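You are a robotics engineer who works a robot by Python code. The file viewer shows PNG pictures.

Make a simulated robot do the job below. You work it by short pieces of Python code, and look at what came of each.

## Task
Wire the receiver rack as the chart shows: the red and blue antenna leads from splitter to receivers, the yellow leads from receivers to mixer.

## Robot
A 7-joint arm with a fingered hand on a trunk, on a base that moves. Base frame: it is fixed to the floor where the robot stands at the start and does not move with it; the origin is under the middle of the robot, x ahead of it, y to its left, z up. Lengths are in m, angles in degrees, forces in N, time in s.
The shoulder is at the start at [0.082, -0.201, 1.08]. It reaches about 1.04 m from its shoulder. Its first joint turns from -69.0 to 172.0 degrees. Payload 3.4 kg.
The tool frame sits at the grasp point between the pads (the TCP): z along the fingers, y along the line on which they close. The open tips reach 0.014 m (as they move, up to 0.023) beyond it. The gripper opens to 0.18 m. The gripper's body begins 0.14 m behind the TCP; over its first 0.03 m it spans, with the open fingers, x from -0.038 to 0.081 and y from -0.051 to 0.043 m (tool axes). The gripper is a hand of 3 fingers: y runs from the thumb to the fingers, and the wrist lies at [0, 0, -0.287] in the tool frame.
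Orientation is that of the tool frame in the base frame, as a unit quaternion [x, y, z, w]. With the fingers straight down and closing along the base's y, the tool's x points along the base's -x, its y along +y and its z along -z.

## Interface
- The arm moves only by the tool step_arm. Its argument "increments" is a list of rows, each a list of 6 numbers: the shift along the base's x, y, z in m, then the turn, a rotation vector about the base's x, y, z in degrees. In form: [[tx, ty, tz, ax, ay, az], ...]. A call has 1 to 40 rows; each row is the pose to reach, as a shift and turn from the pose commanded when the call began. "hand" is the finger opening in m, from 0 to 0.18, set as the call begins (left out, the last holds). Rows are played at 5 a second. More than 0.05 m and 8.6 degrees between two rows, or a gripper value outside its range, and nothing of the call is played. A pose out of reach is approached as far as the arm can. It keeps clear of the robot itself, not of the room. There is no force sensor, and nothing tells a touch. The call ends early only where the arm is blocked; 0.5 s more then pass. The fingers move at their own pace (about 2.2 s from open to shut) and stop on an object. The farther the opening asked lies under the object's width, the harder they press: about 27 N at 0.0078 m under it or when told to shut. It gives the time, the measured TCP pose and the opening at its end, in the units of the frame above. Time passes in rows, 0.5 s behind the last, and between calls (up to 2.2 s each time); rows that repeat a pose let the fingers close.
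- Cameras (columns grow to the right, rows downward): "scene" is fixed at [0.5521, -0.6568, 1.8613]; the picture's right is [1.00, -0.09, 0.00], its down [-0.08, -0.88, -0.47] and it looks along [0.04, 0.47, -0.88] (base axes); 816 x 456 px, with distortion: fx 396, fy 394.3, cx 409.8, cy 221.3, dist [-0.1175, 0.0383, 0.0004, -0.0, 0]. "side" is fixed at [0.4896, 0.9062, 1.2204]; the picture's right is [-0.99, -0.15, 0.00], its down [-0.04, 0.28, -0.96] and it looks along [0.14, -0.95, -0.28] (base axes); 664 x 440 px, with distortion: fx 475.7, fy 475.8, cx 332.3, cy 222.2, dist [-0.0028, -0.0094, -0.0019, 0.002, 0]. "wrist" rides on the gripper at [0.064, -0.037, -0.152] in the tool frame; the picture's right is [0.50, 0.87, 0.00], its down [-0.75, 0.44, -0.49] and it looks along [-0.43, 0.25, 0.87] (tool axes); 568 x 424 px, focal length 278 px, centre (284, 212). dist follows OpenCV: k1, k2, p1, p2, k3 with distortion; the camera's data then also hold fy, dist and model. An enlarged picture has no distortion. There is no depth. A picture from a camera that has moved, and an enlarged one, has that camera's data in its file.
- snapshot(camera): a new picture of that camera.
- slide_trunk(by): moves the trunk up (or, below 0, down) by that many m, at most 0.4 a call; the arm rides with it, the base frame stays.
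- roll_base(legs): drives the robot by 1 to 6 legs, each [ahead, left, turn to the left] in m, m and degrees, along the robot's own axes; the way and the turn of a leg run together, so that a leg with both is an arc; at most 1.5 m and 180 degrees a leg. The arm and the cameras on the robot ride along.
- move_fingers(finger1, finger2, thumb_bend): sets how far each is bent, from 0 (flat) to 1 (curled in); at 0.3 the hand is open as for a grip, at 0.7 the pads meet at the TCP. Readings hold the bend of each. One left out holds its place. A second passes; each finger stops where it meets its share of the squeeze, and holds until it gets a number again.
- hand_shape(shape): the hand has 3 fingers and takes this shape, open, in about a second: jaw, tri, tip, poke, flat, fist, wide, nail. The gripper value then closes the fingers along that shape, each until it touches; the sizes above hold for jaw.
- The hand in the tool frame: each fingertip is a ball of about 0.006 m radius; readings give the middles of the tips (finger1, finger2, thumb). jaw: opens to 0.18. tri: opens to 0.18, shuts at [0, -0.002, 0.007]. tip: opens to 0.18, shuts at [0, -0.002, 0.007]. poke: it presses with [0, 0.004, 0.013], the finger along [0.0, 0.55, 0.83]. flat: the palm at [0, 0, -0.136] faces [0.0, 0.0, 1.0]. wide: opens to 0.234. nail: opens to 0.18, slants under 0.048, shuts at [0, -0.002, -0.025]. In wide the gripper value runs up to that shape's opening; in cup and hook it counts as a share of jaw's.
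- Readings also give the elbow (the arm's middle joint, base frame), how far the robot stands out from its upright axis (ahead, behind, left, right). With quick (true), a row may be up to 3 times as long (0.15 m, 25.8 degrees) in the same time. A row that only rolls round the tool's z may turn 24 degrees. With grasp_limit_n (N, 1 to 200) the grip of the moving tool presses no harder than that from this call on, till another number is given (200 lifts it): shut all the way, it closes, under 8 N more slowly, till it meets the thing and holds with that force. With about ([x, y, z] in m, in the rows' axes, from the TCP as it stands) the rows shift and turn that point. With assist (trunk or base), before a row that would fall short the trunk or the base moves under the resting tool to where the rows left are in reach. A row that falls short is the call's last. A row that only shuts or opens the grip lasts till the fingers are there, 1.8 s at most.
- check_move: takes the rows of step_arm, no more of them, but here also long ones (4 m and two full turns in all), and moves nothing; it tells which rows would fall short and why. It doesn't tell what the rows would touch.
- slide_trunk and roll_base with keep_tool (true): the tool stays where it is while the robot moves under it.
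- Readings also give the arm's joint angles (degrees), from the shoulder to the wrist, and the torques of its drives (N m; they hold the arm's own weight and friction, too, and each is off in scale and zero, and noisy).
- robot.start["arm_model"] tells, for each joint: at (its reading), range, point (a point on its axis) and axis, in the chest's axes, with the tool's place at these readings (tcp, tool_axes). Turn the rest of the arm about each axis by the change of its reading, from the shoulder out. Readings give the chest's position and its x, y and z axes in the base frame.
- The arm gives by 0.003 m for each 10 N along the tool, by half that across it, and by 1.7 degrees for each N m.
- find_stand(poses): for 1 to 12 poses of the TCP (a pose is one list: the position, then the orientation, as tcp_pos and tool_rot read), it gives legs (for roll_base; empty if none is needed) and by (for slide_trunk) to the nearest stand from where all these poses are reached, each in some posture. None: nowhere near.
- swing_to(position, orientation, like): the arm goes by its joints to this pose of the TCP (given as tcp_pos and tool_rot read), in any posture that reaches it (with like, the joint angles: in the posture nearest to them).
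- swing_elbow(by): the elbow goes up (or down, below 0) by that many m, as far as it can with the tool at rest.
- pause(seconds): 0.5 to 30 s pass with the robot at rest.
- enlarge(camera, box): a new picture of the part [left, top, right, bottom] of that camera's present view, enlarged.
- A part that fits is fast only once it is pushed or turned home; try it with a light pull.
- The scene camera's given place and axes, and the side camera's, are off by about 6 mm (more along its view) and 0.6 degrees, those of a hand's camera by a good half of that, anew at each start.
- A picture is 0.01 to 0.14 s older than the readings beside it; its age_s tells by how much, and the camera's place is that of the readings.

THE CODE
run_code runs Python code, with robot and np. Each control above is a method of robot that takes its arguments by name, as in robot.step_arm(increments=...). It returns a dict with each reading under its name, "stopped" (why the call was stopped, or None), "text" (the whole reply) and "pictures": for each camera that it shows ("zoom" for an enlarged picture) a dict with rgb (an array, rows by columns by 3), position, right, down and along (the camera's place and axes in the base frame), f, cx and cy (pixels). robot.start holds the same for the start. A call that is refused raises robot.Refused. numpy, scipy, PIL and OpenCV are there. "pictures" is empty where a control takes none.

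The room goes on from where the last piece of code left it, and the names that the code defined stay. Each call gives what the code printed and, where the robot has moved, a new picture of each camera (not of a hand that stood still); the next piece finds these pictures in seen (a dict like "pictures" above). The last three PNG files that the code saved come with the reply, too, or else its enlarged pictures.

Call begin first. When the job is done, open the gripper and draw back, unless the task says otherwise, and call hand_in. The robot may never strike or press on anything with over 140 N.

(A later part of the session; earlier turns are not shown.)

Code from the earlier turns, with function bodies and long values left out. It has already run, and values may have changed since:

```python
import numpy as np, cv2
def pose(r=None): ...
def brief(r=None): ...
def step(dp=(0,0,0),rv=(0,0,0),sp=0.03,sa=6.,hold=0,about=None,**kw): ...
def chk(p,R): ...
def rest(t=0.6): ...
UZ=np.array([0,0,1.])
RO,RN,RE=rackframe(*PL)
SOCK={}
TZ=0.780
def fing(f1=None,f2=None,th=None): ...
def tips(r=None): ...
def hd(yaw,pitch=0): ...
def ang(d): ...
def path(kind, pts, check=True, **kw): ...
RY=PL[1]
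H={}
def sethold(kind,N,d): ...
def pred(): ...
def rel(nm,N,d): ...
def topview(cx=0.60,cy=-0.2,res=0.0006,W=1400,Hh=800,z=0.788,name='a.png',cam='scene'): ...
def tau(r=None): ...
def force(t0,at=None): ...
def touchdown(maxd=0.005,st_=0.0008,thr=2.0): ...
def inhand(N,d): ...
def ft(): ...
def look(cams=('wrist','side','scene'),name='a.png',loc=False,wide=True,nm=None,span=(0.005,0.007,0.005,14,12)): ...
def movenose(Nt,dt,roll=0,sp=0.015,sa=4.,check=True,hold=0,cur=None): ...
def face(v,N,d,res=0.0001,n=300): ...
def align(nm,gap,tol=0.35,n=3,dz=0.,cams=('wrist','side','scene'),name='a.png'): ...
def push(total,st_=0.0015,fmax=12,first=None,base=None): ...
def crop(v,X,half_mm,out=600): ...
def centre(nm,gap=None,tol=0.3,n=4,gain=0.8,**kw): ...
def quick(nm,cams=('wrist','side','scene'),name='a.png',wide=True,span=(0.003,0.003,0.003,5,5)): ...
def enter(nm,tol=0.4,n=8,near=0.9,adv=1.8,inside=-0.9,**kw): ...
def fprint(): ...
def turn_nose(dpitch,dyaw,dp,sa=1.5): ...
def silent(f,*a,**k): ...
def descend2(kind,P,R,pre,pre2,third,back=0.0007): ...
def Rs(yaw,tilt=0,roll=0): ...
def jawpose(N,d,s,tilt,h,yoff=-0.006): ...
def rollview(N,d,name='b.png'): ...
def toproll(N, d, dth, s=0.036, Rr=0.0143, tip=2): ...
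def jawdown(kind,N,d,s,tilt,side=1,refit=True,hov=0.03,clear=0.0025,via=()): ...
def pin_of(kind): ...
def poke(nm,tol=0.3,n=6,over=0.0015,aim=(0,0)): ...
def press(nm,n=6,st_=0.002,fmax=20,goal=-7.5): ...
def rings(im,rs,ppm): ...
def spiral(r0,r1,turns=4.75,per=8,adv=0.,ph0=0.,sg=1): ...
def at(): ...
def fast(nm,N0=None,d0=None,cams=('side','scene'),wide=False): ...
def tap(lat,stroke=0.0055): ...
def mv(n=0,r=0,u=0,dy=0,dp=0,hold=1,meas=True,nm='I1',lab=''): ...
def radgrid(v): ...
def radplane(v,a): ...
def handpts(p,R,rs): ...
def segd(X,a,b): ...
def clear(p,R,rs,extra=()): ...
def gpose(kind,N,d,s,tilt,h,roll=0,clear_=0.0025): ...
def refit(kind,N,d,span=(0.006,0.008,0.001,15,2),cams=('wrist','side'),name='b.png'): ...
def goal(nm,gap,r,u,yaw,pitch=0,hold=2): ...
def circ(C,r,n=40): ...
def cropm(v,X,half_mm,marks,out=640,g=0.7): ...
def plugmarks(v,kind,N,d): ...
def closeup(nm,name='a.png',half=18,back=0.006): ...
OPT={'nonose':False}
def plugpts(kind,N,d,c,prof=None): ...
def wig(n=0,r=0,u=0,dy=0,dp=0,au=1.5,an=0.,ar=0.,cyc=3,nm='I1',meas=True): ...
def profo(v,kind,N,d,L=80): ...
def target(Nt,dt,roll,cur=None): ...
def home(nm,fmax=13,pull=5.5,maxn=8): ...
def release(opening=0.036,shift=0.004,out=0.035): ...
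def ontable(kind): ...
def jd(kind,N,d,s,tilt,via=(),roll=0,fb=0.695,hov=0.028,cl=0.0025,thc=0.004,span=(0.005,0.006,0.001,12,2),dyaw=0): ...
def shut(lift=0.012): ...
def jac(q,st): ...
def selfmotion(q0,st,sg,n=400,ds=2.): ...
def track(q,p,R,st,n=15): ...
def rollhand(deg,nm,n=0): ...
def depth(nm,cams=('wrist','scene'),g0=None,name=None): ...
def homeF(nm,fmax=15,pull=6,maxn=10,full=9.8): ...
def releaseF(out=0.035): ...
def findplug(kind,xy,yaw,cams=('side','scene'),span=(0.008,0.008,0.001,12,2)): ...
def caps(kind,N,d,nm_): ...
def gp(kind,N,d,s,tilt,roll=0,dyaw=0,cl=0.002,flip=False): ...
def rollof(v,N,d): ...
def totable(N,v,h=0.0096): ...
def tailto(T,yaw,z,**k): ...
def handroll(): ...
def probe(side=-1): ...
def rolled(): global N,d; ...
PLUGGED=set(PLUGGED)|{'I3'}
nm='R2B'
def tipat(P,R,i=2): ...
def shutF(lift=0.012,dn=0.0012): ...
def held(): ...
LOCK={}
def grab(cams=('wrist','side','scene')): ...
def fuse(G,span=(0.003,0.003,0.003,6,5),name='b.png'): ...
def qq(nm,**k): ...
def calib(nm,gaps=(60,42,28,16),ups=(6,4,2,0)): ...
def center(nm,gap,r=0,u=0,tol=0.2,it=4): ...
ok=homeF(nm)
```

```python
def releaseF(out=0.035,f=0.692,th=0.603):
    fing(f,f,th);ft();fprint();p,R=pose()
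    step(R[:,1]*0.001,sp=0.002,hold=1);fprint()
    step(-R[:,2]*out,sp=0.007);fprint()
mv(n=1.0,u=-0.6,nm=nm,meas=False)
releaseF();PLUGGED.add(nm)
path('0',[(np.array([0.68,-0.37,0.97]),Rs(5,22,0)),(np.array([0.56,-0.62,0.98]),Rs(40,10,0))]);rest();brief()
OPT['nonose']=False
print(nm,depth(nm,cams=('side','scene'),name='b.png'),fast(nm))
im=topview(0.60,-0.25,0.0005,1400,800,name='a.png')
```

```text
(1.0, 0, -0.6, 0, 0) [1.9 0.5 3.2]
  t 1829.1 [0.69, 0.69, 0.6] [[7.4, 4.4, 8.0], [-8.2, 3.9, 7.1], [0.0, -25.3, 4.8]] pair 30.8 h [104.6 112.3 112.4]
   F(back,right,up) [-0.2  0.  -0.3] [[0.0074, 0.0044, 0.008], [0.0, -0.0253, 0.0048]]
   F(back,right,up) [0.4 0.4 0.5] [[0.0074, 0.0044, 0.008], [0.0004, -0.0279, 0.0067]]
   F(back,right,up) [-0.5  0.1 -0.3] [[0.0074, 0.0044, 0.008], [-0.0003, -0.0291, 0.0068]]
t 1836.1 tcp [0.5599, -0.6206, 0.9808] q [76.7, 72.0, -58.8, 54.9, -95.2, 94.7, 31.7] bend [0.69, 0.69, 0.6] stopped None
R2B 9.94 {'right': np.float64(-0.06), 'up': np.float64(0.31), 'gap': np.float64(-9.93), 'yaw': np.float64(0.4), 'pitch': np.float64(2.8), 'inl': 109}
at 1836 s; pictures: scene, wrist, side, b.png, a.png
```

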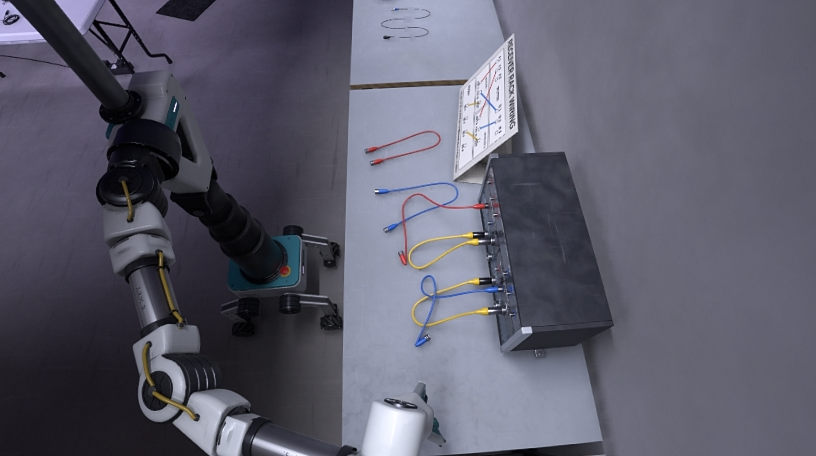

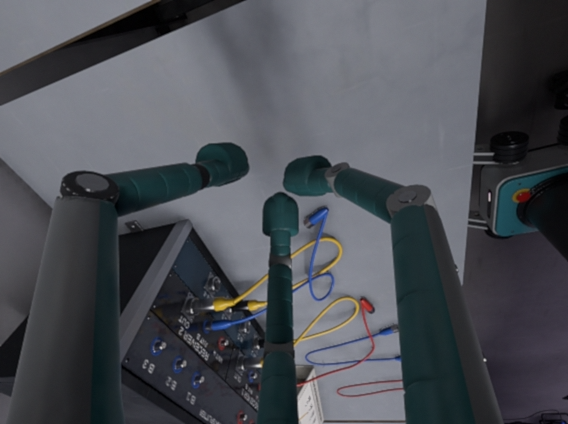

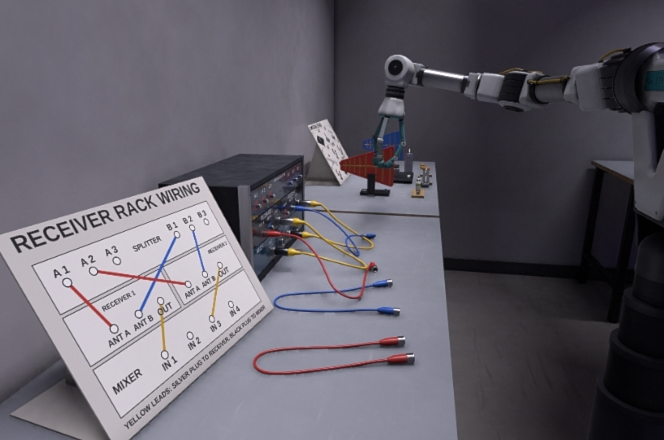

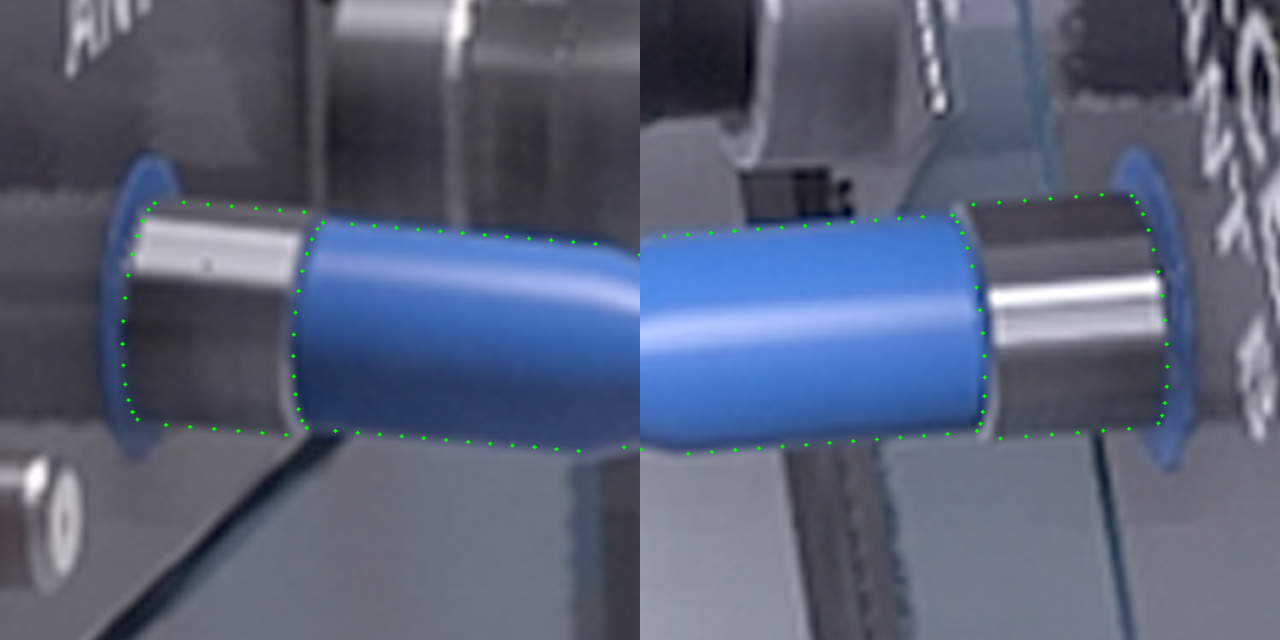

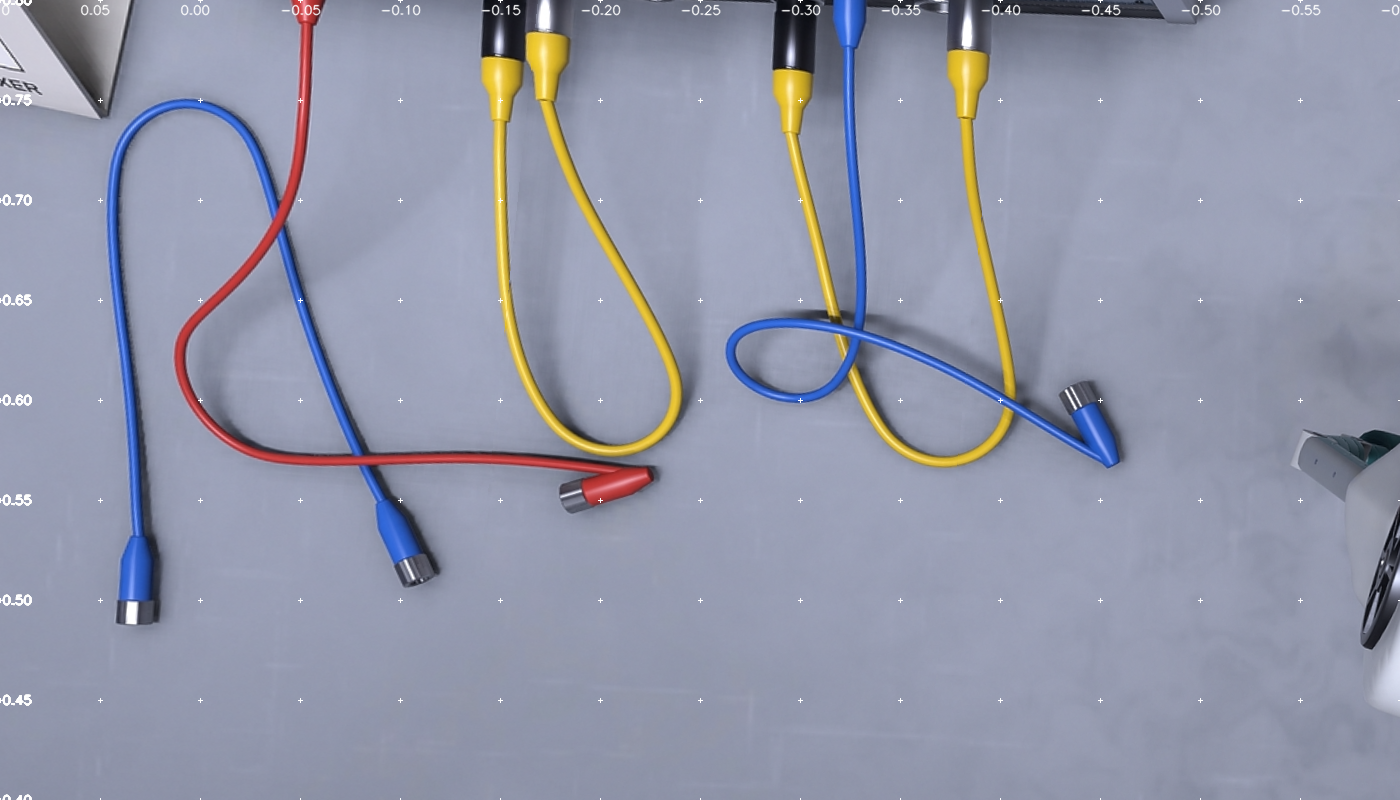

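```python
N,d,vs=findplug('F',(0.607,-0.437),27)
r=jd('F',N,d,0.008,0,via=[(np.array([0.54,-0.52,0.93]),Rs(120,0))],roll=0,fb=0.708,hov=0.028,cl=0.002,thc=0.001,dyaw=180);ft()
```

```text
fit N [ 0.6063 -0.4357  0.7873] yaw,pitch [28.9  0.5] sd [0.06 0.07 0.07 0.23 0.15] n [64, 52] inl 88
t 1845.3 tcp [0.6046, -0.4502, 0.8277] q [70.5, 57.8, -69.8, 64.8, -101.6, 85.8, -113.2] bend [0.7, 0.7, 0.61] stopped None
fit N [ 0.6076 -0.4355  0.787 ] yaw,pitch [27.9 -0.7] sd [0.18 0.2  0.67 0.14 0.38] n [69] inl 65
down 5.6 F [-0.2 -0.3  2.4] tips h [8.  7.3 7.5]
fit N [ 0.6108 -0.4395  0.7878] yaw,pitch [19.8  1. ] sd [0.25 0.24 0.7  0.21 0.51] n [33] inl 34
  tips (s,left,up) f1 [-0.8, -9.0, 1.1] f2 [11.6, -10.4, -0.0] th [10.9, 20.0, 0.2] rel tilt -1.0 t 1852.9
  t 1852.9 [0.7, 0.7, 0.61] [[6.4, 2.9, 5.7], [-6.0, 2.4, 7.1], [-0.9, -27.5, 6.8]] pair 31.3 h [9.  7.6 7.8]
at 1853 s; pictures: scene, wrist, side, b.png, a.png
```

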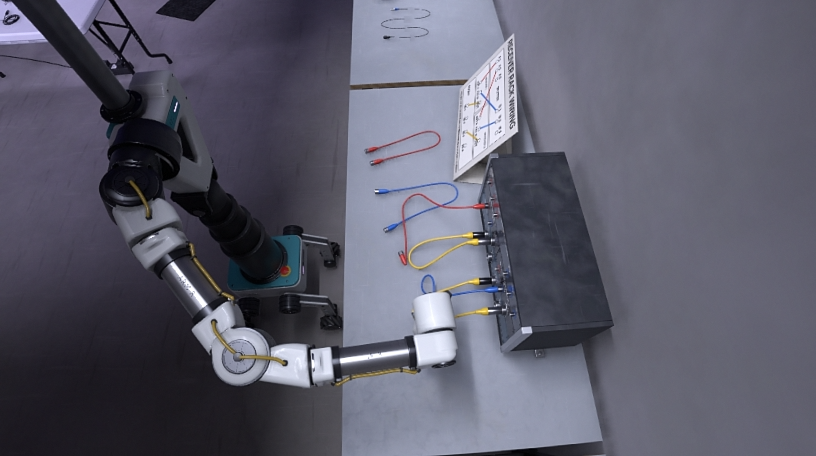

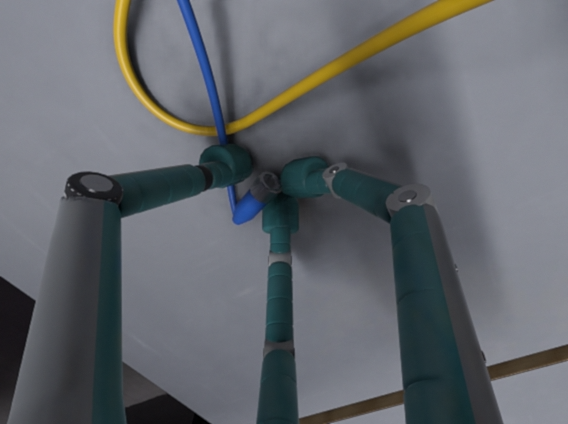

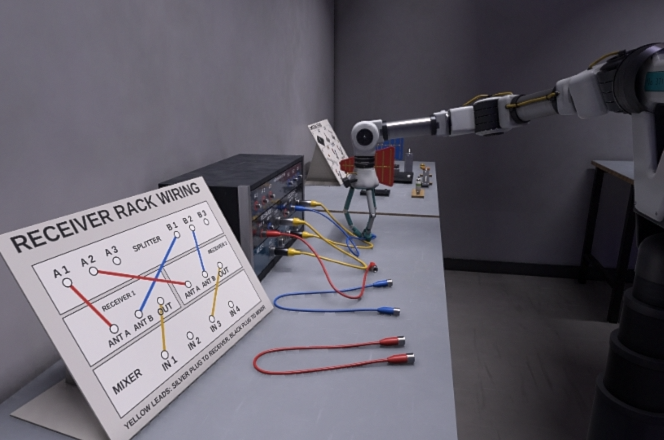

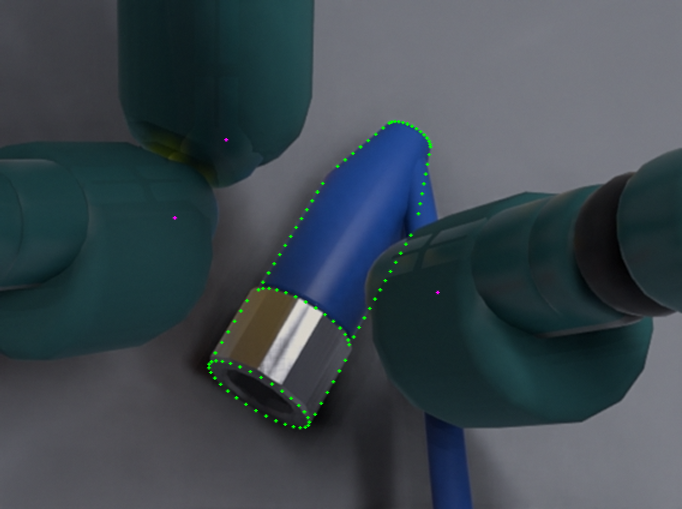

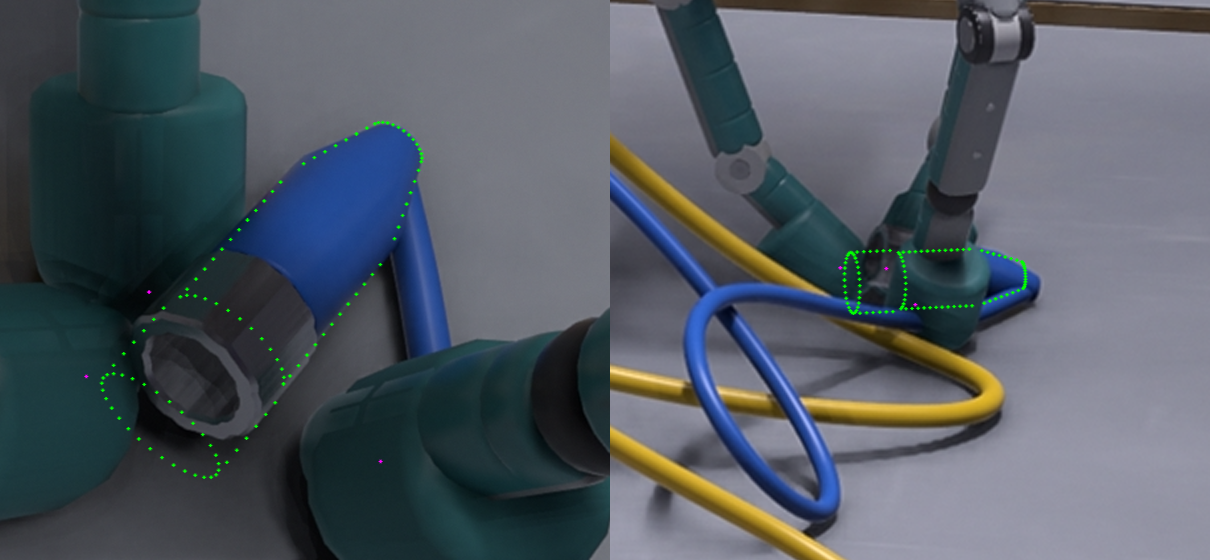

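```python
step([0,0,0.004],sp=0.002,hold=2);rest()
N,d=refit('F',np.array([0.607,-0.438,TZ+0.0076]),hd(24),span=(0.005,0.005,0.001,12,2),name='a.png');inhand(N,d)
```

```text
fit N [ 0.6089 -0.4384  0.7863] yaw,pitch [21.3 -0.7] sd [0.07 0.13 0.13 0.24 0.24] n [33, 13] inl 47
  tips (s,left,up) f1 [2.3, -12.0, 5.1] f2 [13.3, -14.3, 4.8] th [11.6, 17.6, 4.8] rel tilt 0.7 t 1854.6
at 1855 s; pictures: scene, wrist, side, a.png
```

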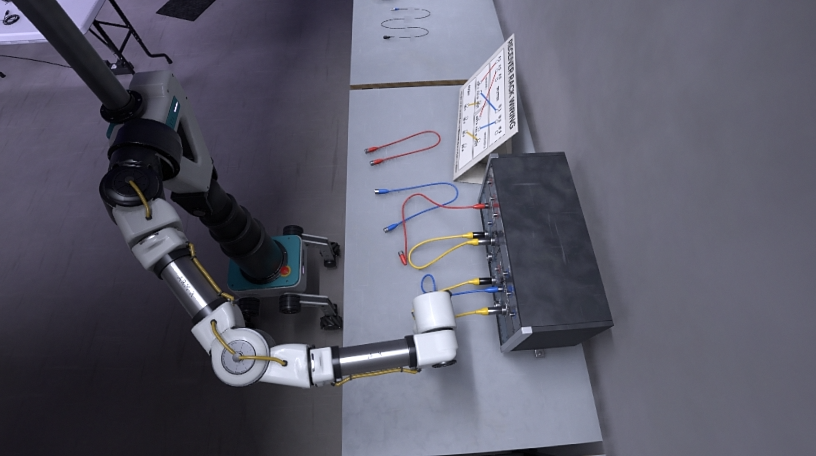

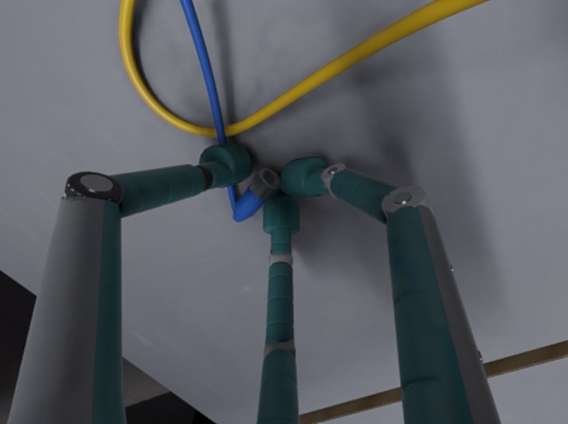

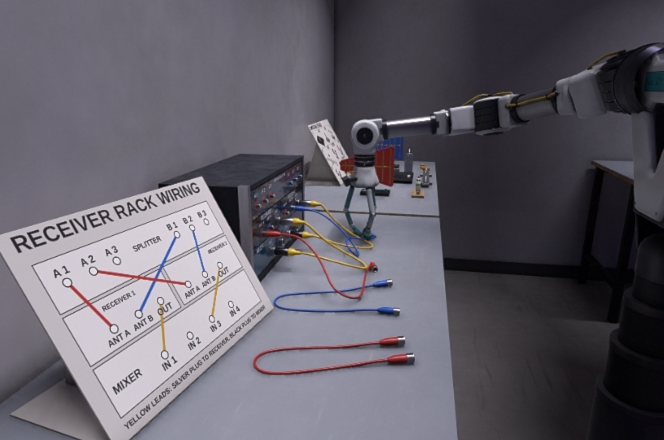

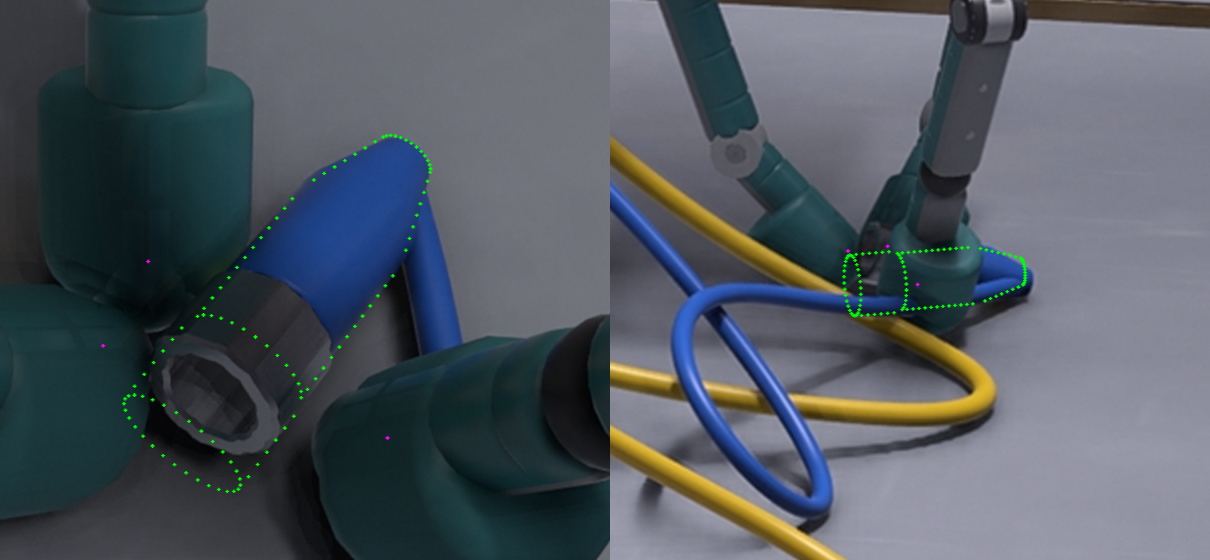

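```python
sethold('F',np.array([0.606,-0.438,TZ+0.016]),hd(20,14))
N,d=look(cams=('wrist','side'),span=(0.005,0.005,0.005,8,10));print(N[2]-TZ,(N-d*0.044)[2]-TZ)
```

```text
fit N [ 0.6053 -0.4383  0.7944] yaw,pitch [23.8 14.5] sd [0.07 0.07 0.23 0.17 0.33] n [46, 17] inl 65
  tips (s,left,up) f1 [0.3, -13.4, -3.0] f2 [11.1, -15.1, -0.5] th [8.1, 16.6, -1.2] rel tilt -14.5 t 1854.6
0.014427573657660009 0.003422698702329141
at 1855 s; pictures: a.png
```

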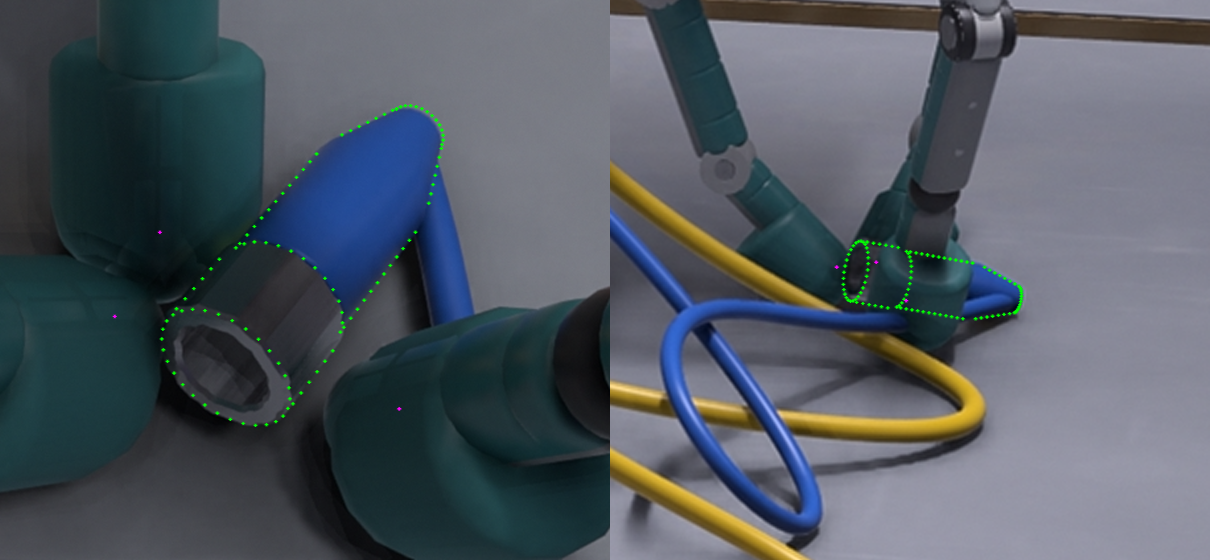

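```python
step(-hd(ang(d)[0])*0.003,sp=0.002,hold=1);sethold('F',N,d)
step(hold=7,hand=0.0);ft();step([0,0,0.012],sp=0.004,hold=2);rest()
N,d=look(cams=('wrist','side'),span=(0.005,0.005,0.005,10,12));ft()
```

```text
t 1857.2 [0.71, 0.71, 0.62] [[2.2, 2.7, 8.1], [-2.9, 2.1, 6.9], [0.1, -19.5, 5.2]] pair 22.5 h [10.8 12.  13.7]
fit N [ 0.6074 -0.4404  0.8024] yaw,pitch [27.3  7.2] sd [0.08 0.12 0.13 0.25 0.21] n [24, 24] inl 47
  tips (s,left,up) f1 [6.6, -11.9, 1.6] f2 [11.5, -11.3, 3.4] th [8.6, 10.3, 4.7] rel tilt -7.2 t 1859.4
  t 1859.4 [0.71, 0.71, 0.62] [[2.2, 2.7, 8.1], [-2.9, 2.1, 6.9], [0.1, -19.5, 5.2]] pair 22.5 h [23.1 24.3 26. ]
at 1859 s; pictures: scene, wrist, side, a.png
```

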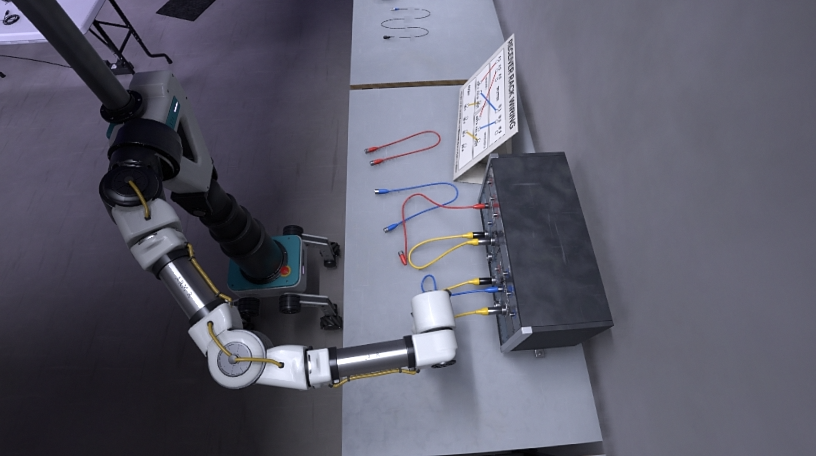

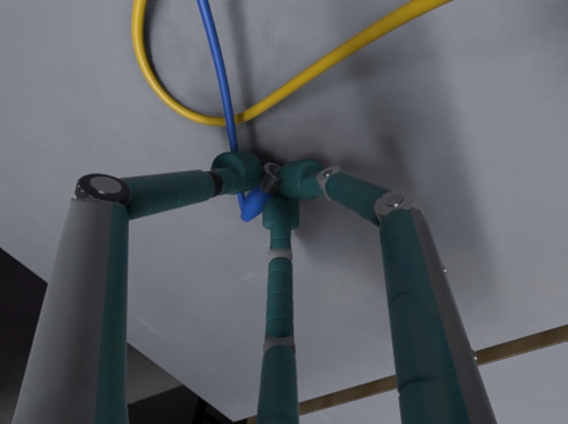

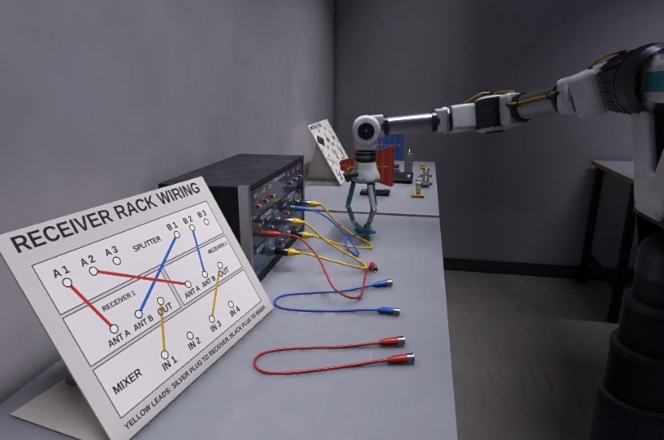

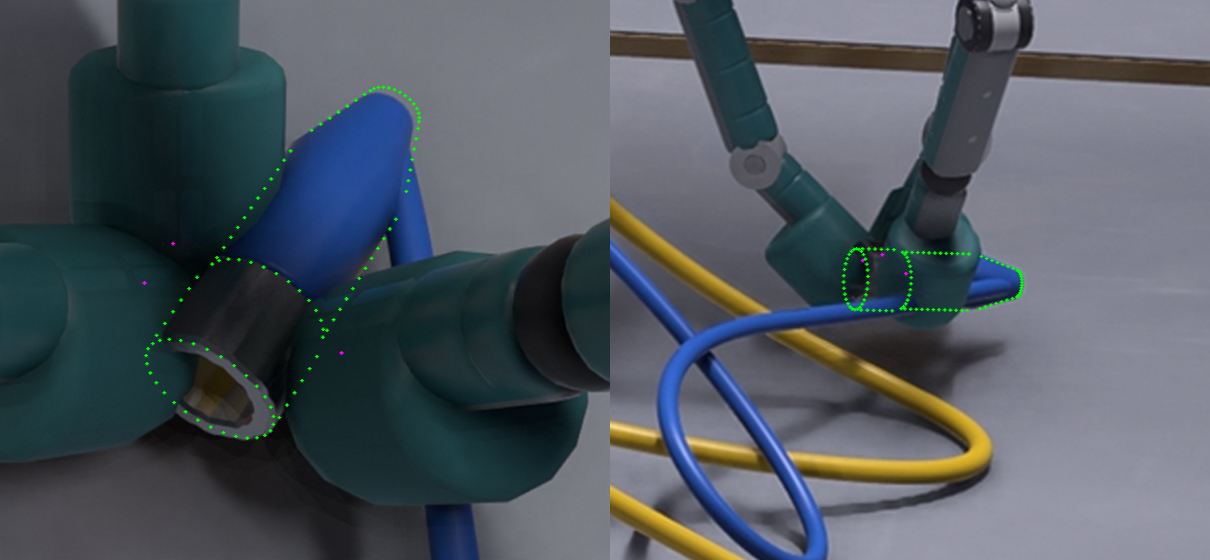

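```python
def putdown(f=0.69,th=0.595,up_=0.025):
    N,d=pred();step([0,0,min(0,TZ+0.0125-N[2])],sp=0.004,hold=1);touchdown(0.010);step([0,0,0.0008],hold=1)
    N,d=pred();N[2]=TZ+0.0076;d=hd(ang(d)[0]);fing(f,f,th);step([0,0,up_],sp=0.005);rest();return N,d
for T,y in (((0.56,-0.47),-30),((0.535,-0.45),-90),((0.505,-0.41),-150)):
    tailto(T,y,0.806,sp=0.008,sa=5);held()
rest();brief()
N,d=putdown()
N,d=refit('F',N,d,cams=('wrist','side'),span=(0.006,0.006,0.001,20,2),name='a.png')
```

```text
pair 21.9 t 
   pair 21.9 t 
   pair 21.8 t 
t 1870.0 tcp [0.4695, -0.4203, 0.8158] q [55.4, 80.0, -65.9, 98.7, -96.4, 71.4, 76.8] bend [0.71, 0.71, 0.62] stopped None
down 9.6 F [-0.4 -0.3  3.5] tips h [6.5 7.8 9.5]
fit N [ 0.467  -0.4357  0.7866] yaw,pitch [-153.5   -0.3] sd [0.07 0.09 0.17 0.18 0.28] n [62, 44] inl 79
at 1881 s; pictures: scene, wrist, side, a.png
```

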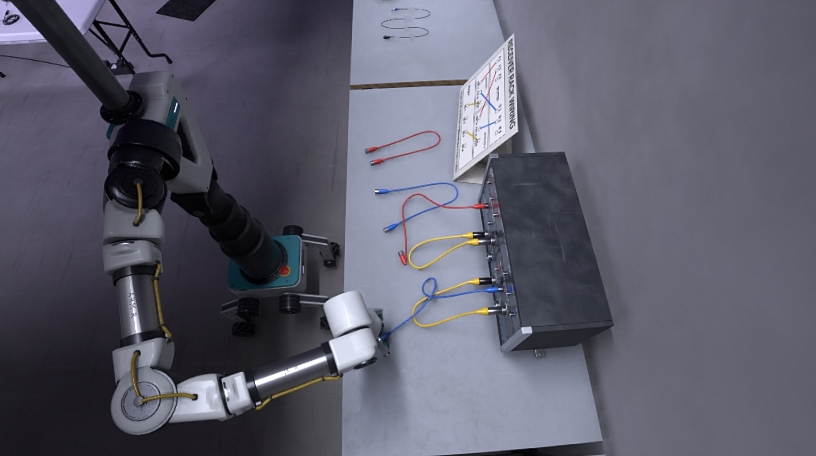

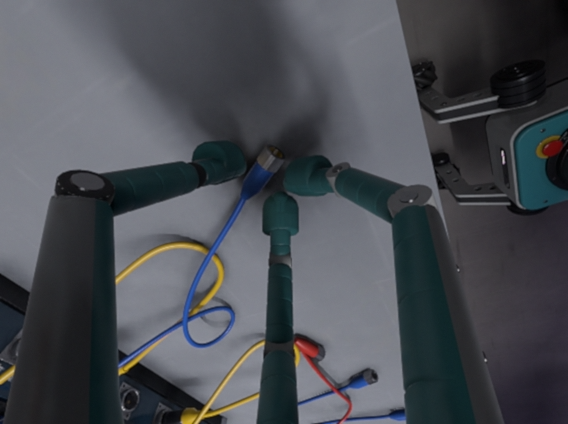

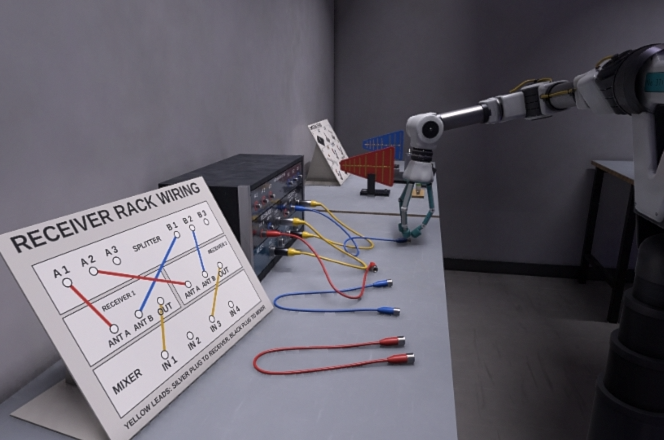

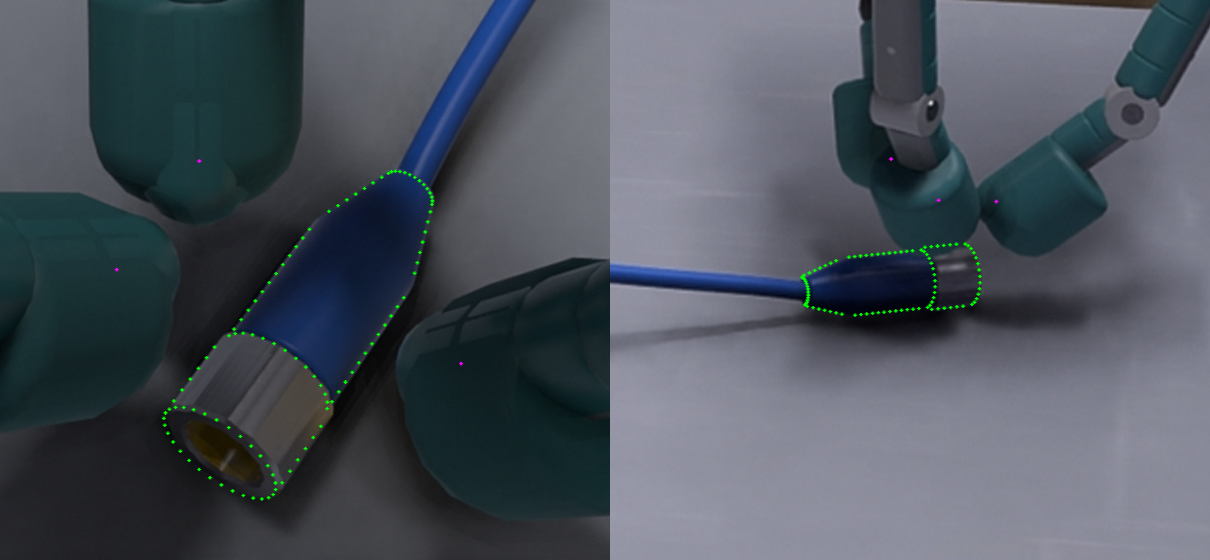

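```python
def gripF(N,d,via=(),s=0.0255,tilt=30,roll=3):
    r=jd('F',N,d,s,tilt,via=via,roll=roll,fb=0.708,hov=0.028,cl=0.002,thc=0.002);ft()
    if r is None: return None
    N,d=r;lat=np.cross(UZ,d);T=tips();l=(T-N)@lat
    if l[2]<-0.0125 and l[:2].min()>0.011 and l[:2].max()<0.021 and (T[:,2]-TZ).min()<0.0105 and abs(-(T[2]-N)@d-s)<0.004: return shutF()
    print('NOT CLOSED');return None
step([0,0,0.02])
r=gripF(N,d,via=[(np.array([0.48,-0.42,0.87]),Rs(120,10))])
```

```text
t 1890.8 tcp [0.4991, -0.434, 0.8259] q [75.6, 50.6, -82.7, 66.0, -106.1, 109.0, -101.0] bend [0.7, 0.7, 0.6] stopped None
fit N [ 0.4702 -0.4336  0.7879] yaw,pitch [-152.7   -1.2] sd [0.45 0.31 0.39 0.12 0.31] n [65] inl 69
down 4.0 F [-0.  -0.1  3.2] tips h [ 6.8 11.9  7.9]
fit N [ 0.4697 -0.4341  0.7878] yaw,pitch [-152.7   -0.8] sd [0.44 0.33 0.3  0.12 0.25] n [72] inl 76
  tips (s,left,up) f1 [30.4, 16.1, -1.3] f2 [19.4, 15.2, 4.2] th [25.5, -16.0, 0.2] rel tilt 30.5 t 1897.8
  t 1897.8 [0.7, 0.7, 0.6] [[6.0, 3.2, 7.2], [-6.3, 2.5, 8.0], [0.3, -28.8, 7.2]] pair 32.5 h [ 6.9 12.3  8.3]
  t 1899.4 [0.71, 0.71, 0.63] [[1.9, 2.3, 7.5], [-5.0, 0.9, 7.2], [-0.3, -18.6, 6.3]] pair 21.0 h [ 7.2 10.8  8.3]
fit N [ 0.4686 -0.4376  0.7992] yaw,pitch [-156.     0.6] sd [0.08 0.14 0.08 0.18 0.2 ] n [28, 16] inl 47
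  tips (s,left,up) f1 [30.0, 11.0, 1.4] f2 [25.0, 10.4, 4.9] th [27.5, -9.9, 2.6] rel tilt 28.9 t 1901.9
  t 1901.9 [0.71, 0.71, 0.63] [[1.9, 2.3, 7.5], [-4.1, 1.6, 6.9], [-0.3, -18.6, 6.3]] pair 21.0 h [20.4 23.8 21.5]
at 1902 s; pictures: scene, wrist, side, b.png, a.png
```

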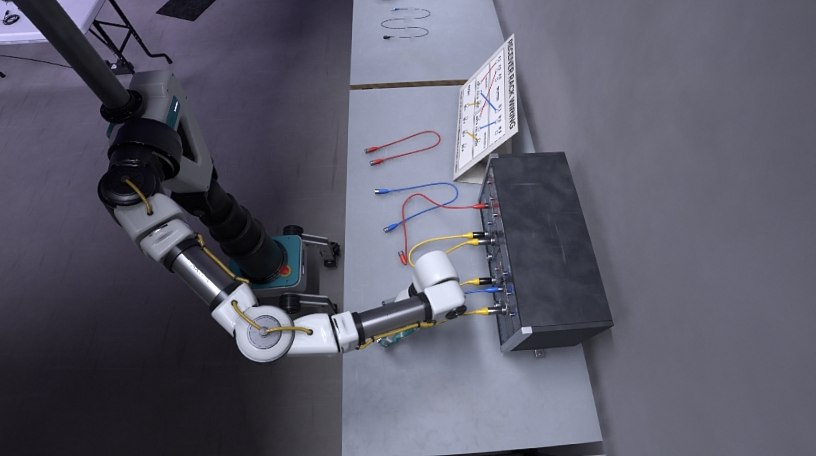

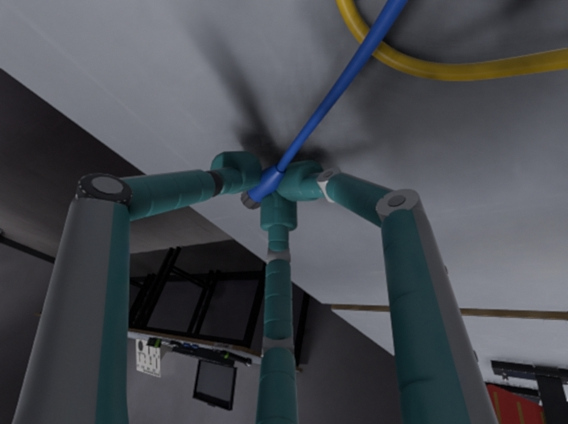

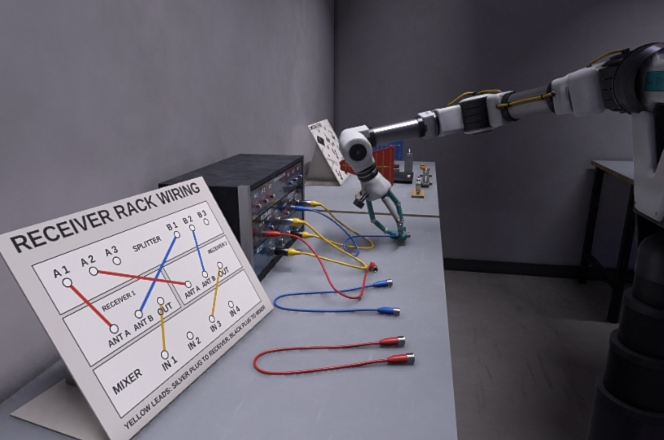

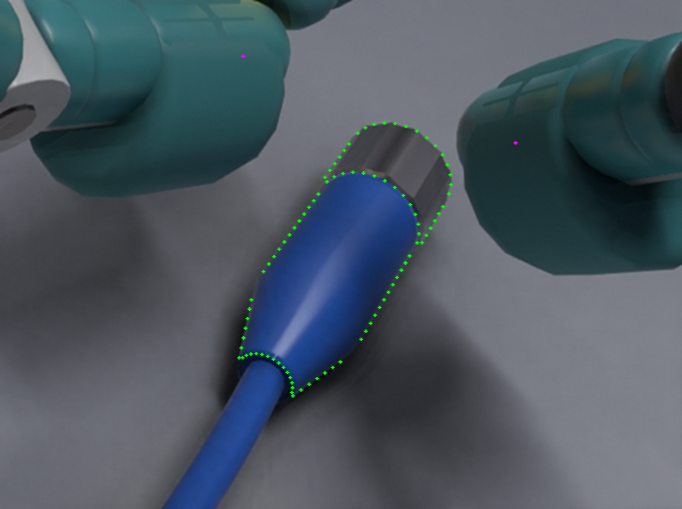

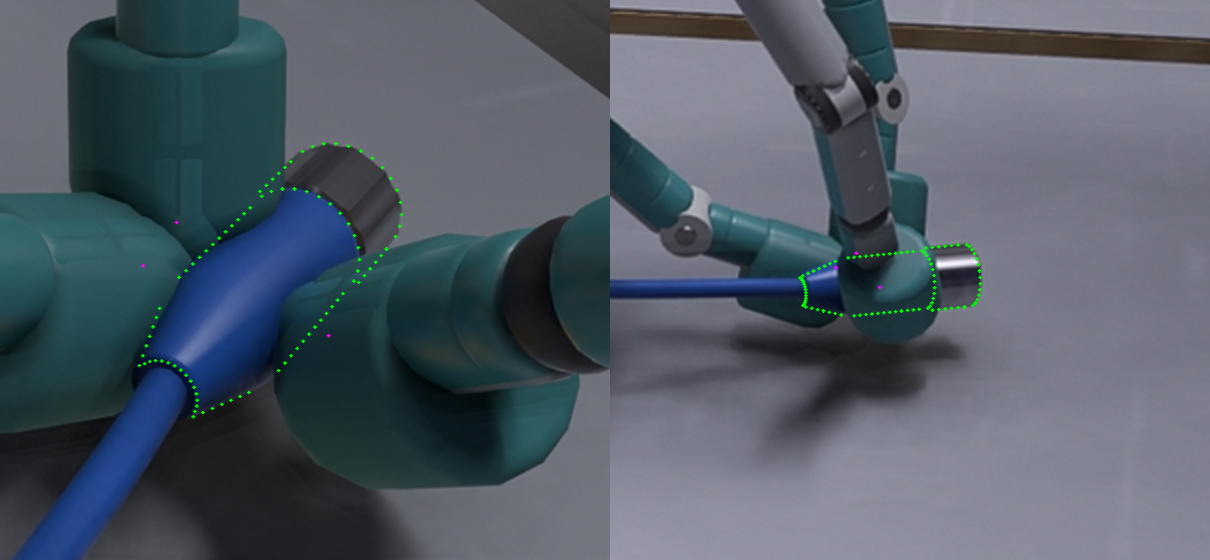

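```python
nm='B2'
for T,y,z in (((0.53,-0.42),190,0.87),((0.57,-0.41),130,0.94),((0.60,-0.41),60,0.965),((0.63,-0.40),RY,0.97)):
    tailto(T,y,z,sp=0.012,sa=5)
    if not held(): break
rest();brief()
N,d=look(cams=('wrist','side','scene'),span=(0.004,0.004,0.004,6,8));print(handroll())
for ro in (-10,0,10):
    p,R=target(SOCK[nm]+RN*0.0105,hd(RY),ro);print(ro,clear(p,R,(0.003,0.005,0.018)),chk(p,R).split('\n')[0] if chk(p,R) else '')
```

```text
pair 20.5 t 
   pair 20.5 t 
   pair 20.5 t 
   pair 20.5 t 
t 1915.4 tcp [0.6437, -0.3936, 0.98] q [82.1, 72.0, -74.9, 93.0, -100.4, 67.0, 111.1] bend [0.71, 0.71, 0.63] stopped None
fit N [ 0.6733 -0.4038  0.9718] yaw,pitch [-3.3 -0. ] sd [0.04 0.06 0.1  0.14 0.18] n [20, 11, 38] inl 60
  tips (s,left,up) f1 [28.4, 11.3, 0.8] f2 [23.4, 10.8, 4.2] th [26.4, -9.6, 2.5] rel tilt 28.8 t 1915.4
3.2
-10 {'B2': 4.6, 'rack': 5.0, 'B1': 16.6, 'B3': 20.2} every row is in reach
0 {'B2': 4.6, 'rack': 5.0, 'B3': 18.2, 'B1': 20.2} every row is in reach
10 {'B2': 4.6, 'rack': 5.0, 'B3': 16.8, 'B1': 23.8} every row is in reach
at 1915 s; pictures: scene, wrist, side, a.png
```

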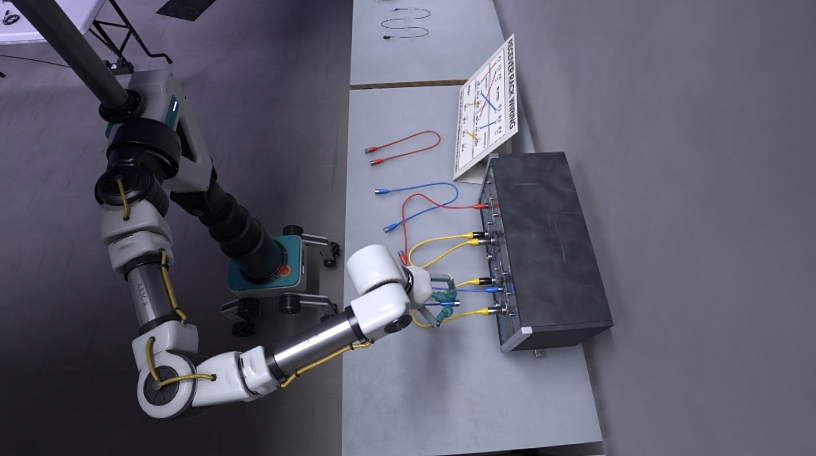

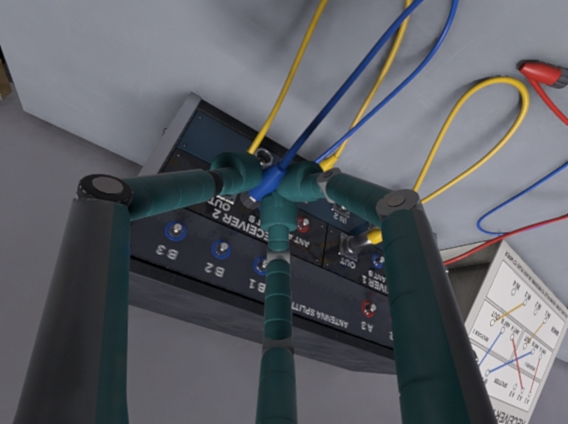

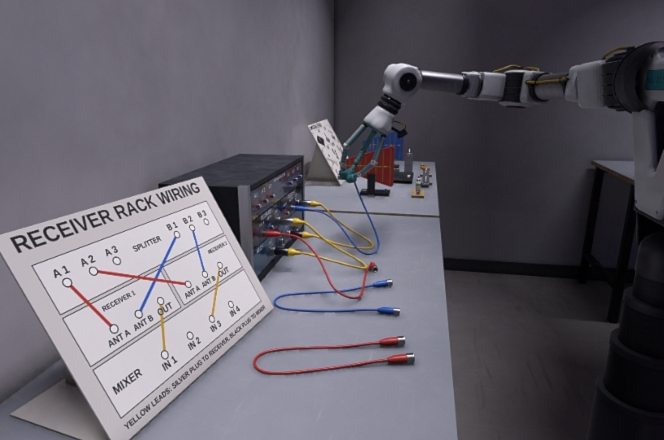

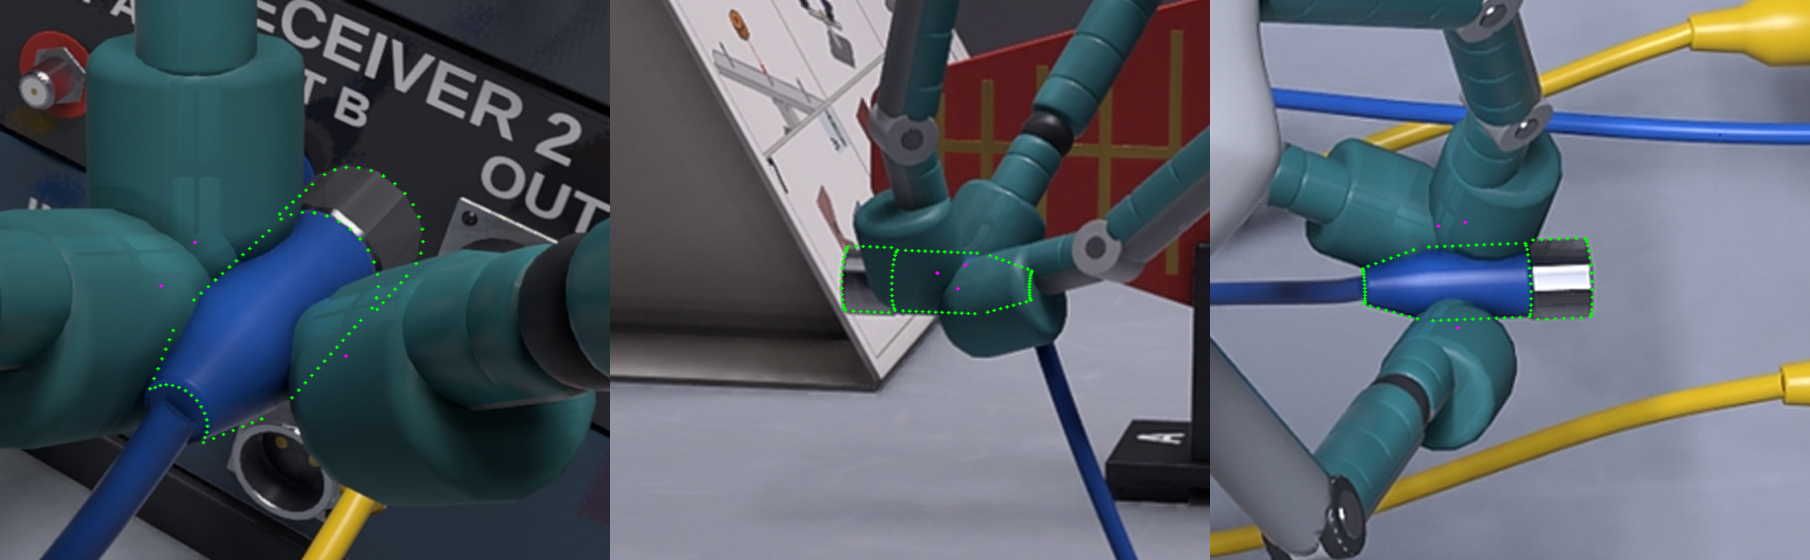

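```python
movenose(SOCK[nm]-RN*0.07+UZ*0.006,hd(RY),roll=-3,sp=0.01)
calib(nm)
import shutil;shutil.copy('b.png','c.png')
e=goal(nm,7,0,0,0);H['t0']=tau();e=center(nm,2.0,tol=0.3,it=2);e=center(nm,0.5,tol=0.25,it=3)
closeup(nm,'b.png',half=14,back=0.002)
```

```text
fit N [ 0.7719 -0.3945  0.9626] yaw,pitch [-8.5 -0.3] sd [0.03 0.08 0.06 0.13 0.13] n [13, 13, 20, 13, 11, 21, 16, 13, 23, 15, 15, 25] inl 143
  tips (s,left,up) f1 [30.3, 13.6, 0.9] f2 [25.3, 13.8, 4.4] th [26.1, -6.9, 3.7] rel tilt 28.9 t 1923.5
{'right': np.float64(4.59), 'up': np.float64(-0.75), 'gap': np.float64(15.34), 'yaw': np.float64(-6.1), 'pitch': np.float64(-0.3)}
goal (7, 0, 0, 0)  L {'right': -0.13, 'up': 0.31, 'gap': 7.78, 'yaw': 0.2, 'pitch': -0.2}
 (np.float64(5.78), np.float64(0.13), np.float64(-0.31), 0, 0) [ 0.   0.1 -0.4]  L {'right': -0.03, 'up': 0.13, 'gap': 1.58, 'yaw': 0.2, 'pitch': -0.2}
 (np.float64(1.08), np.float64(0.03), np.float64(-0.13), 0, 0) [-0.4  0.1 -0.7]  L {'right': 0.16, 'up': 0.33, 'gap': 0.19, 'yaw': 0.2, 'pitch': -0.2}
 (np.float64(-0.31), np.float64(-0.16), np.float64(-0.33), 0, 0) [ 0.4 -0.1  0.2]  L {'right': 0.16, 'up': -0.42, 'gap': 0.92, 'yaw': 0.2, 'pitch': -0.2}
 (np.float64(0.42), np.float64(-0.16), np.float64(0.42), 0, 0) [0.1 0.1 0. ]  L {'right': -0.18, 'up': -0.08, 'gap': 0.33, 'yaw': 0.2, 'pitch': -0.2}
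at 1931 s; pictures: scene, wrist, side, c.png, b.png
```

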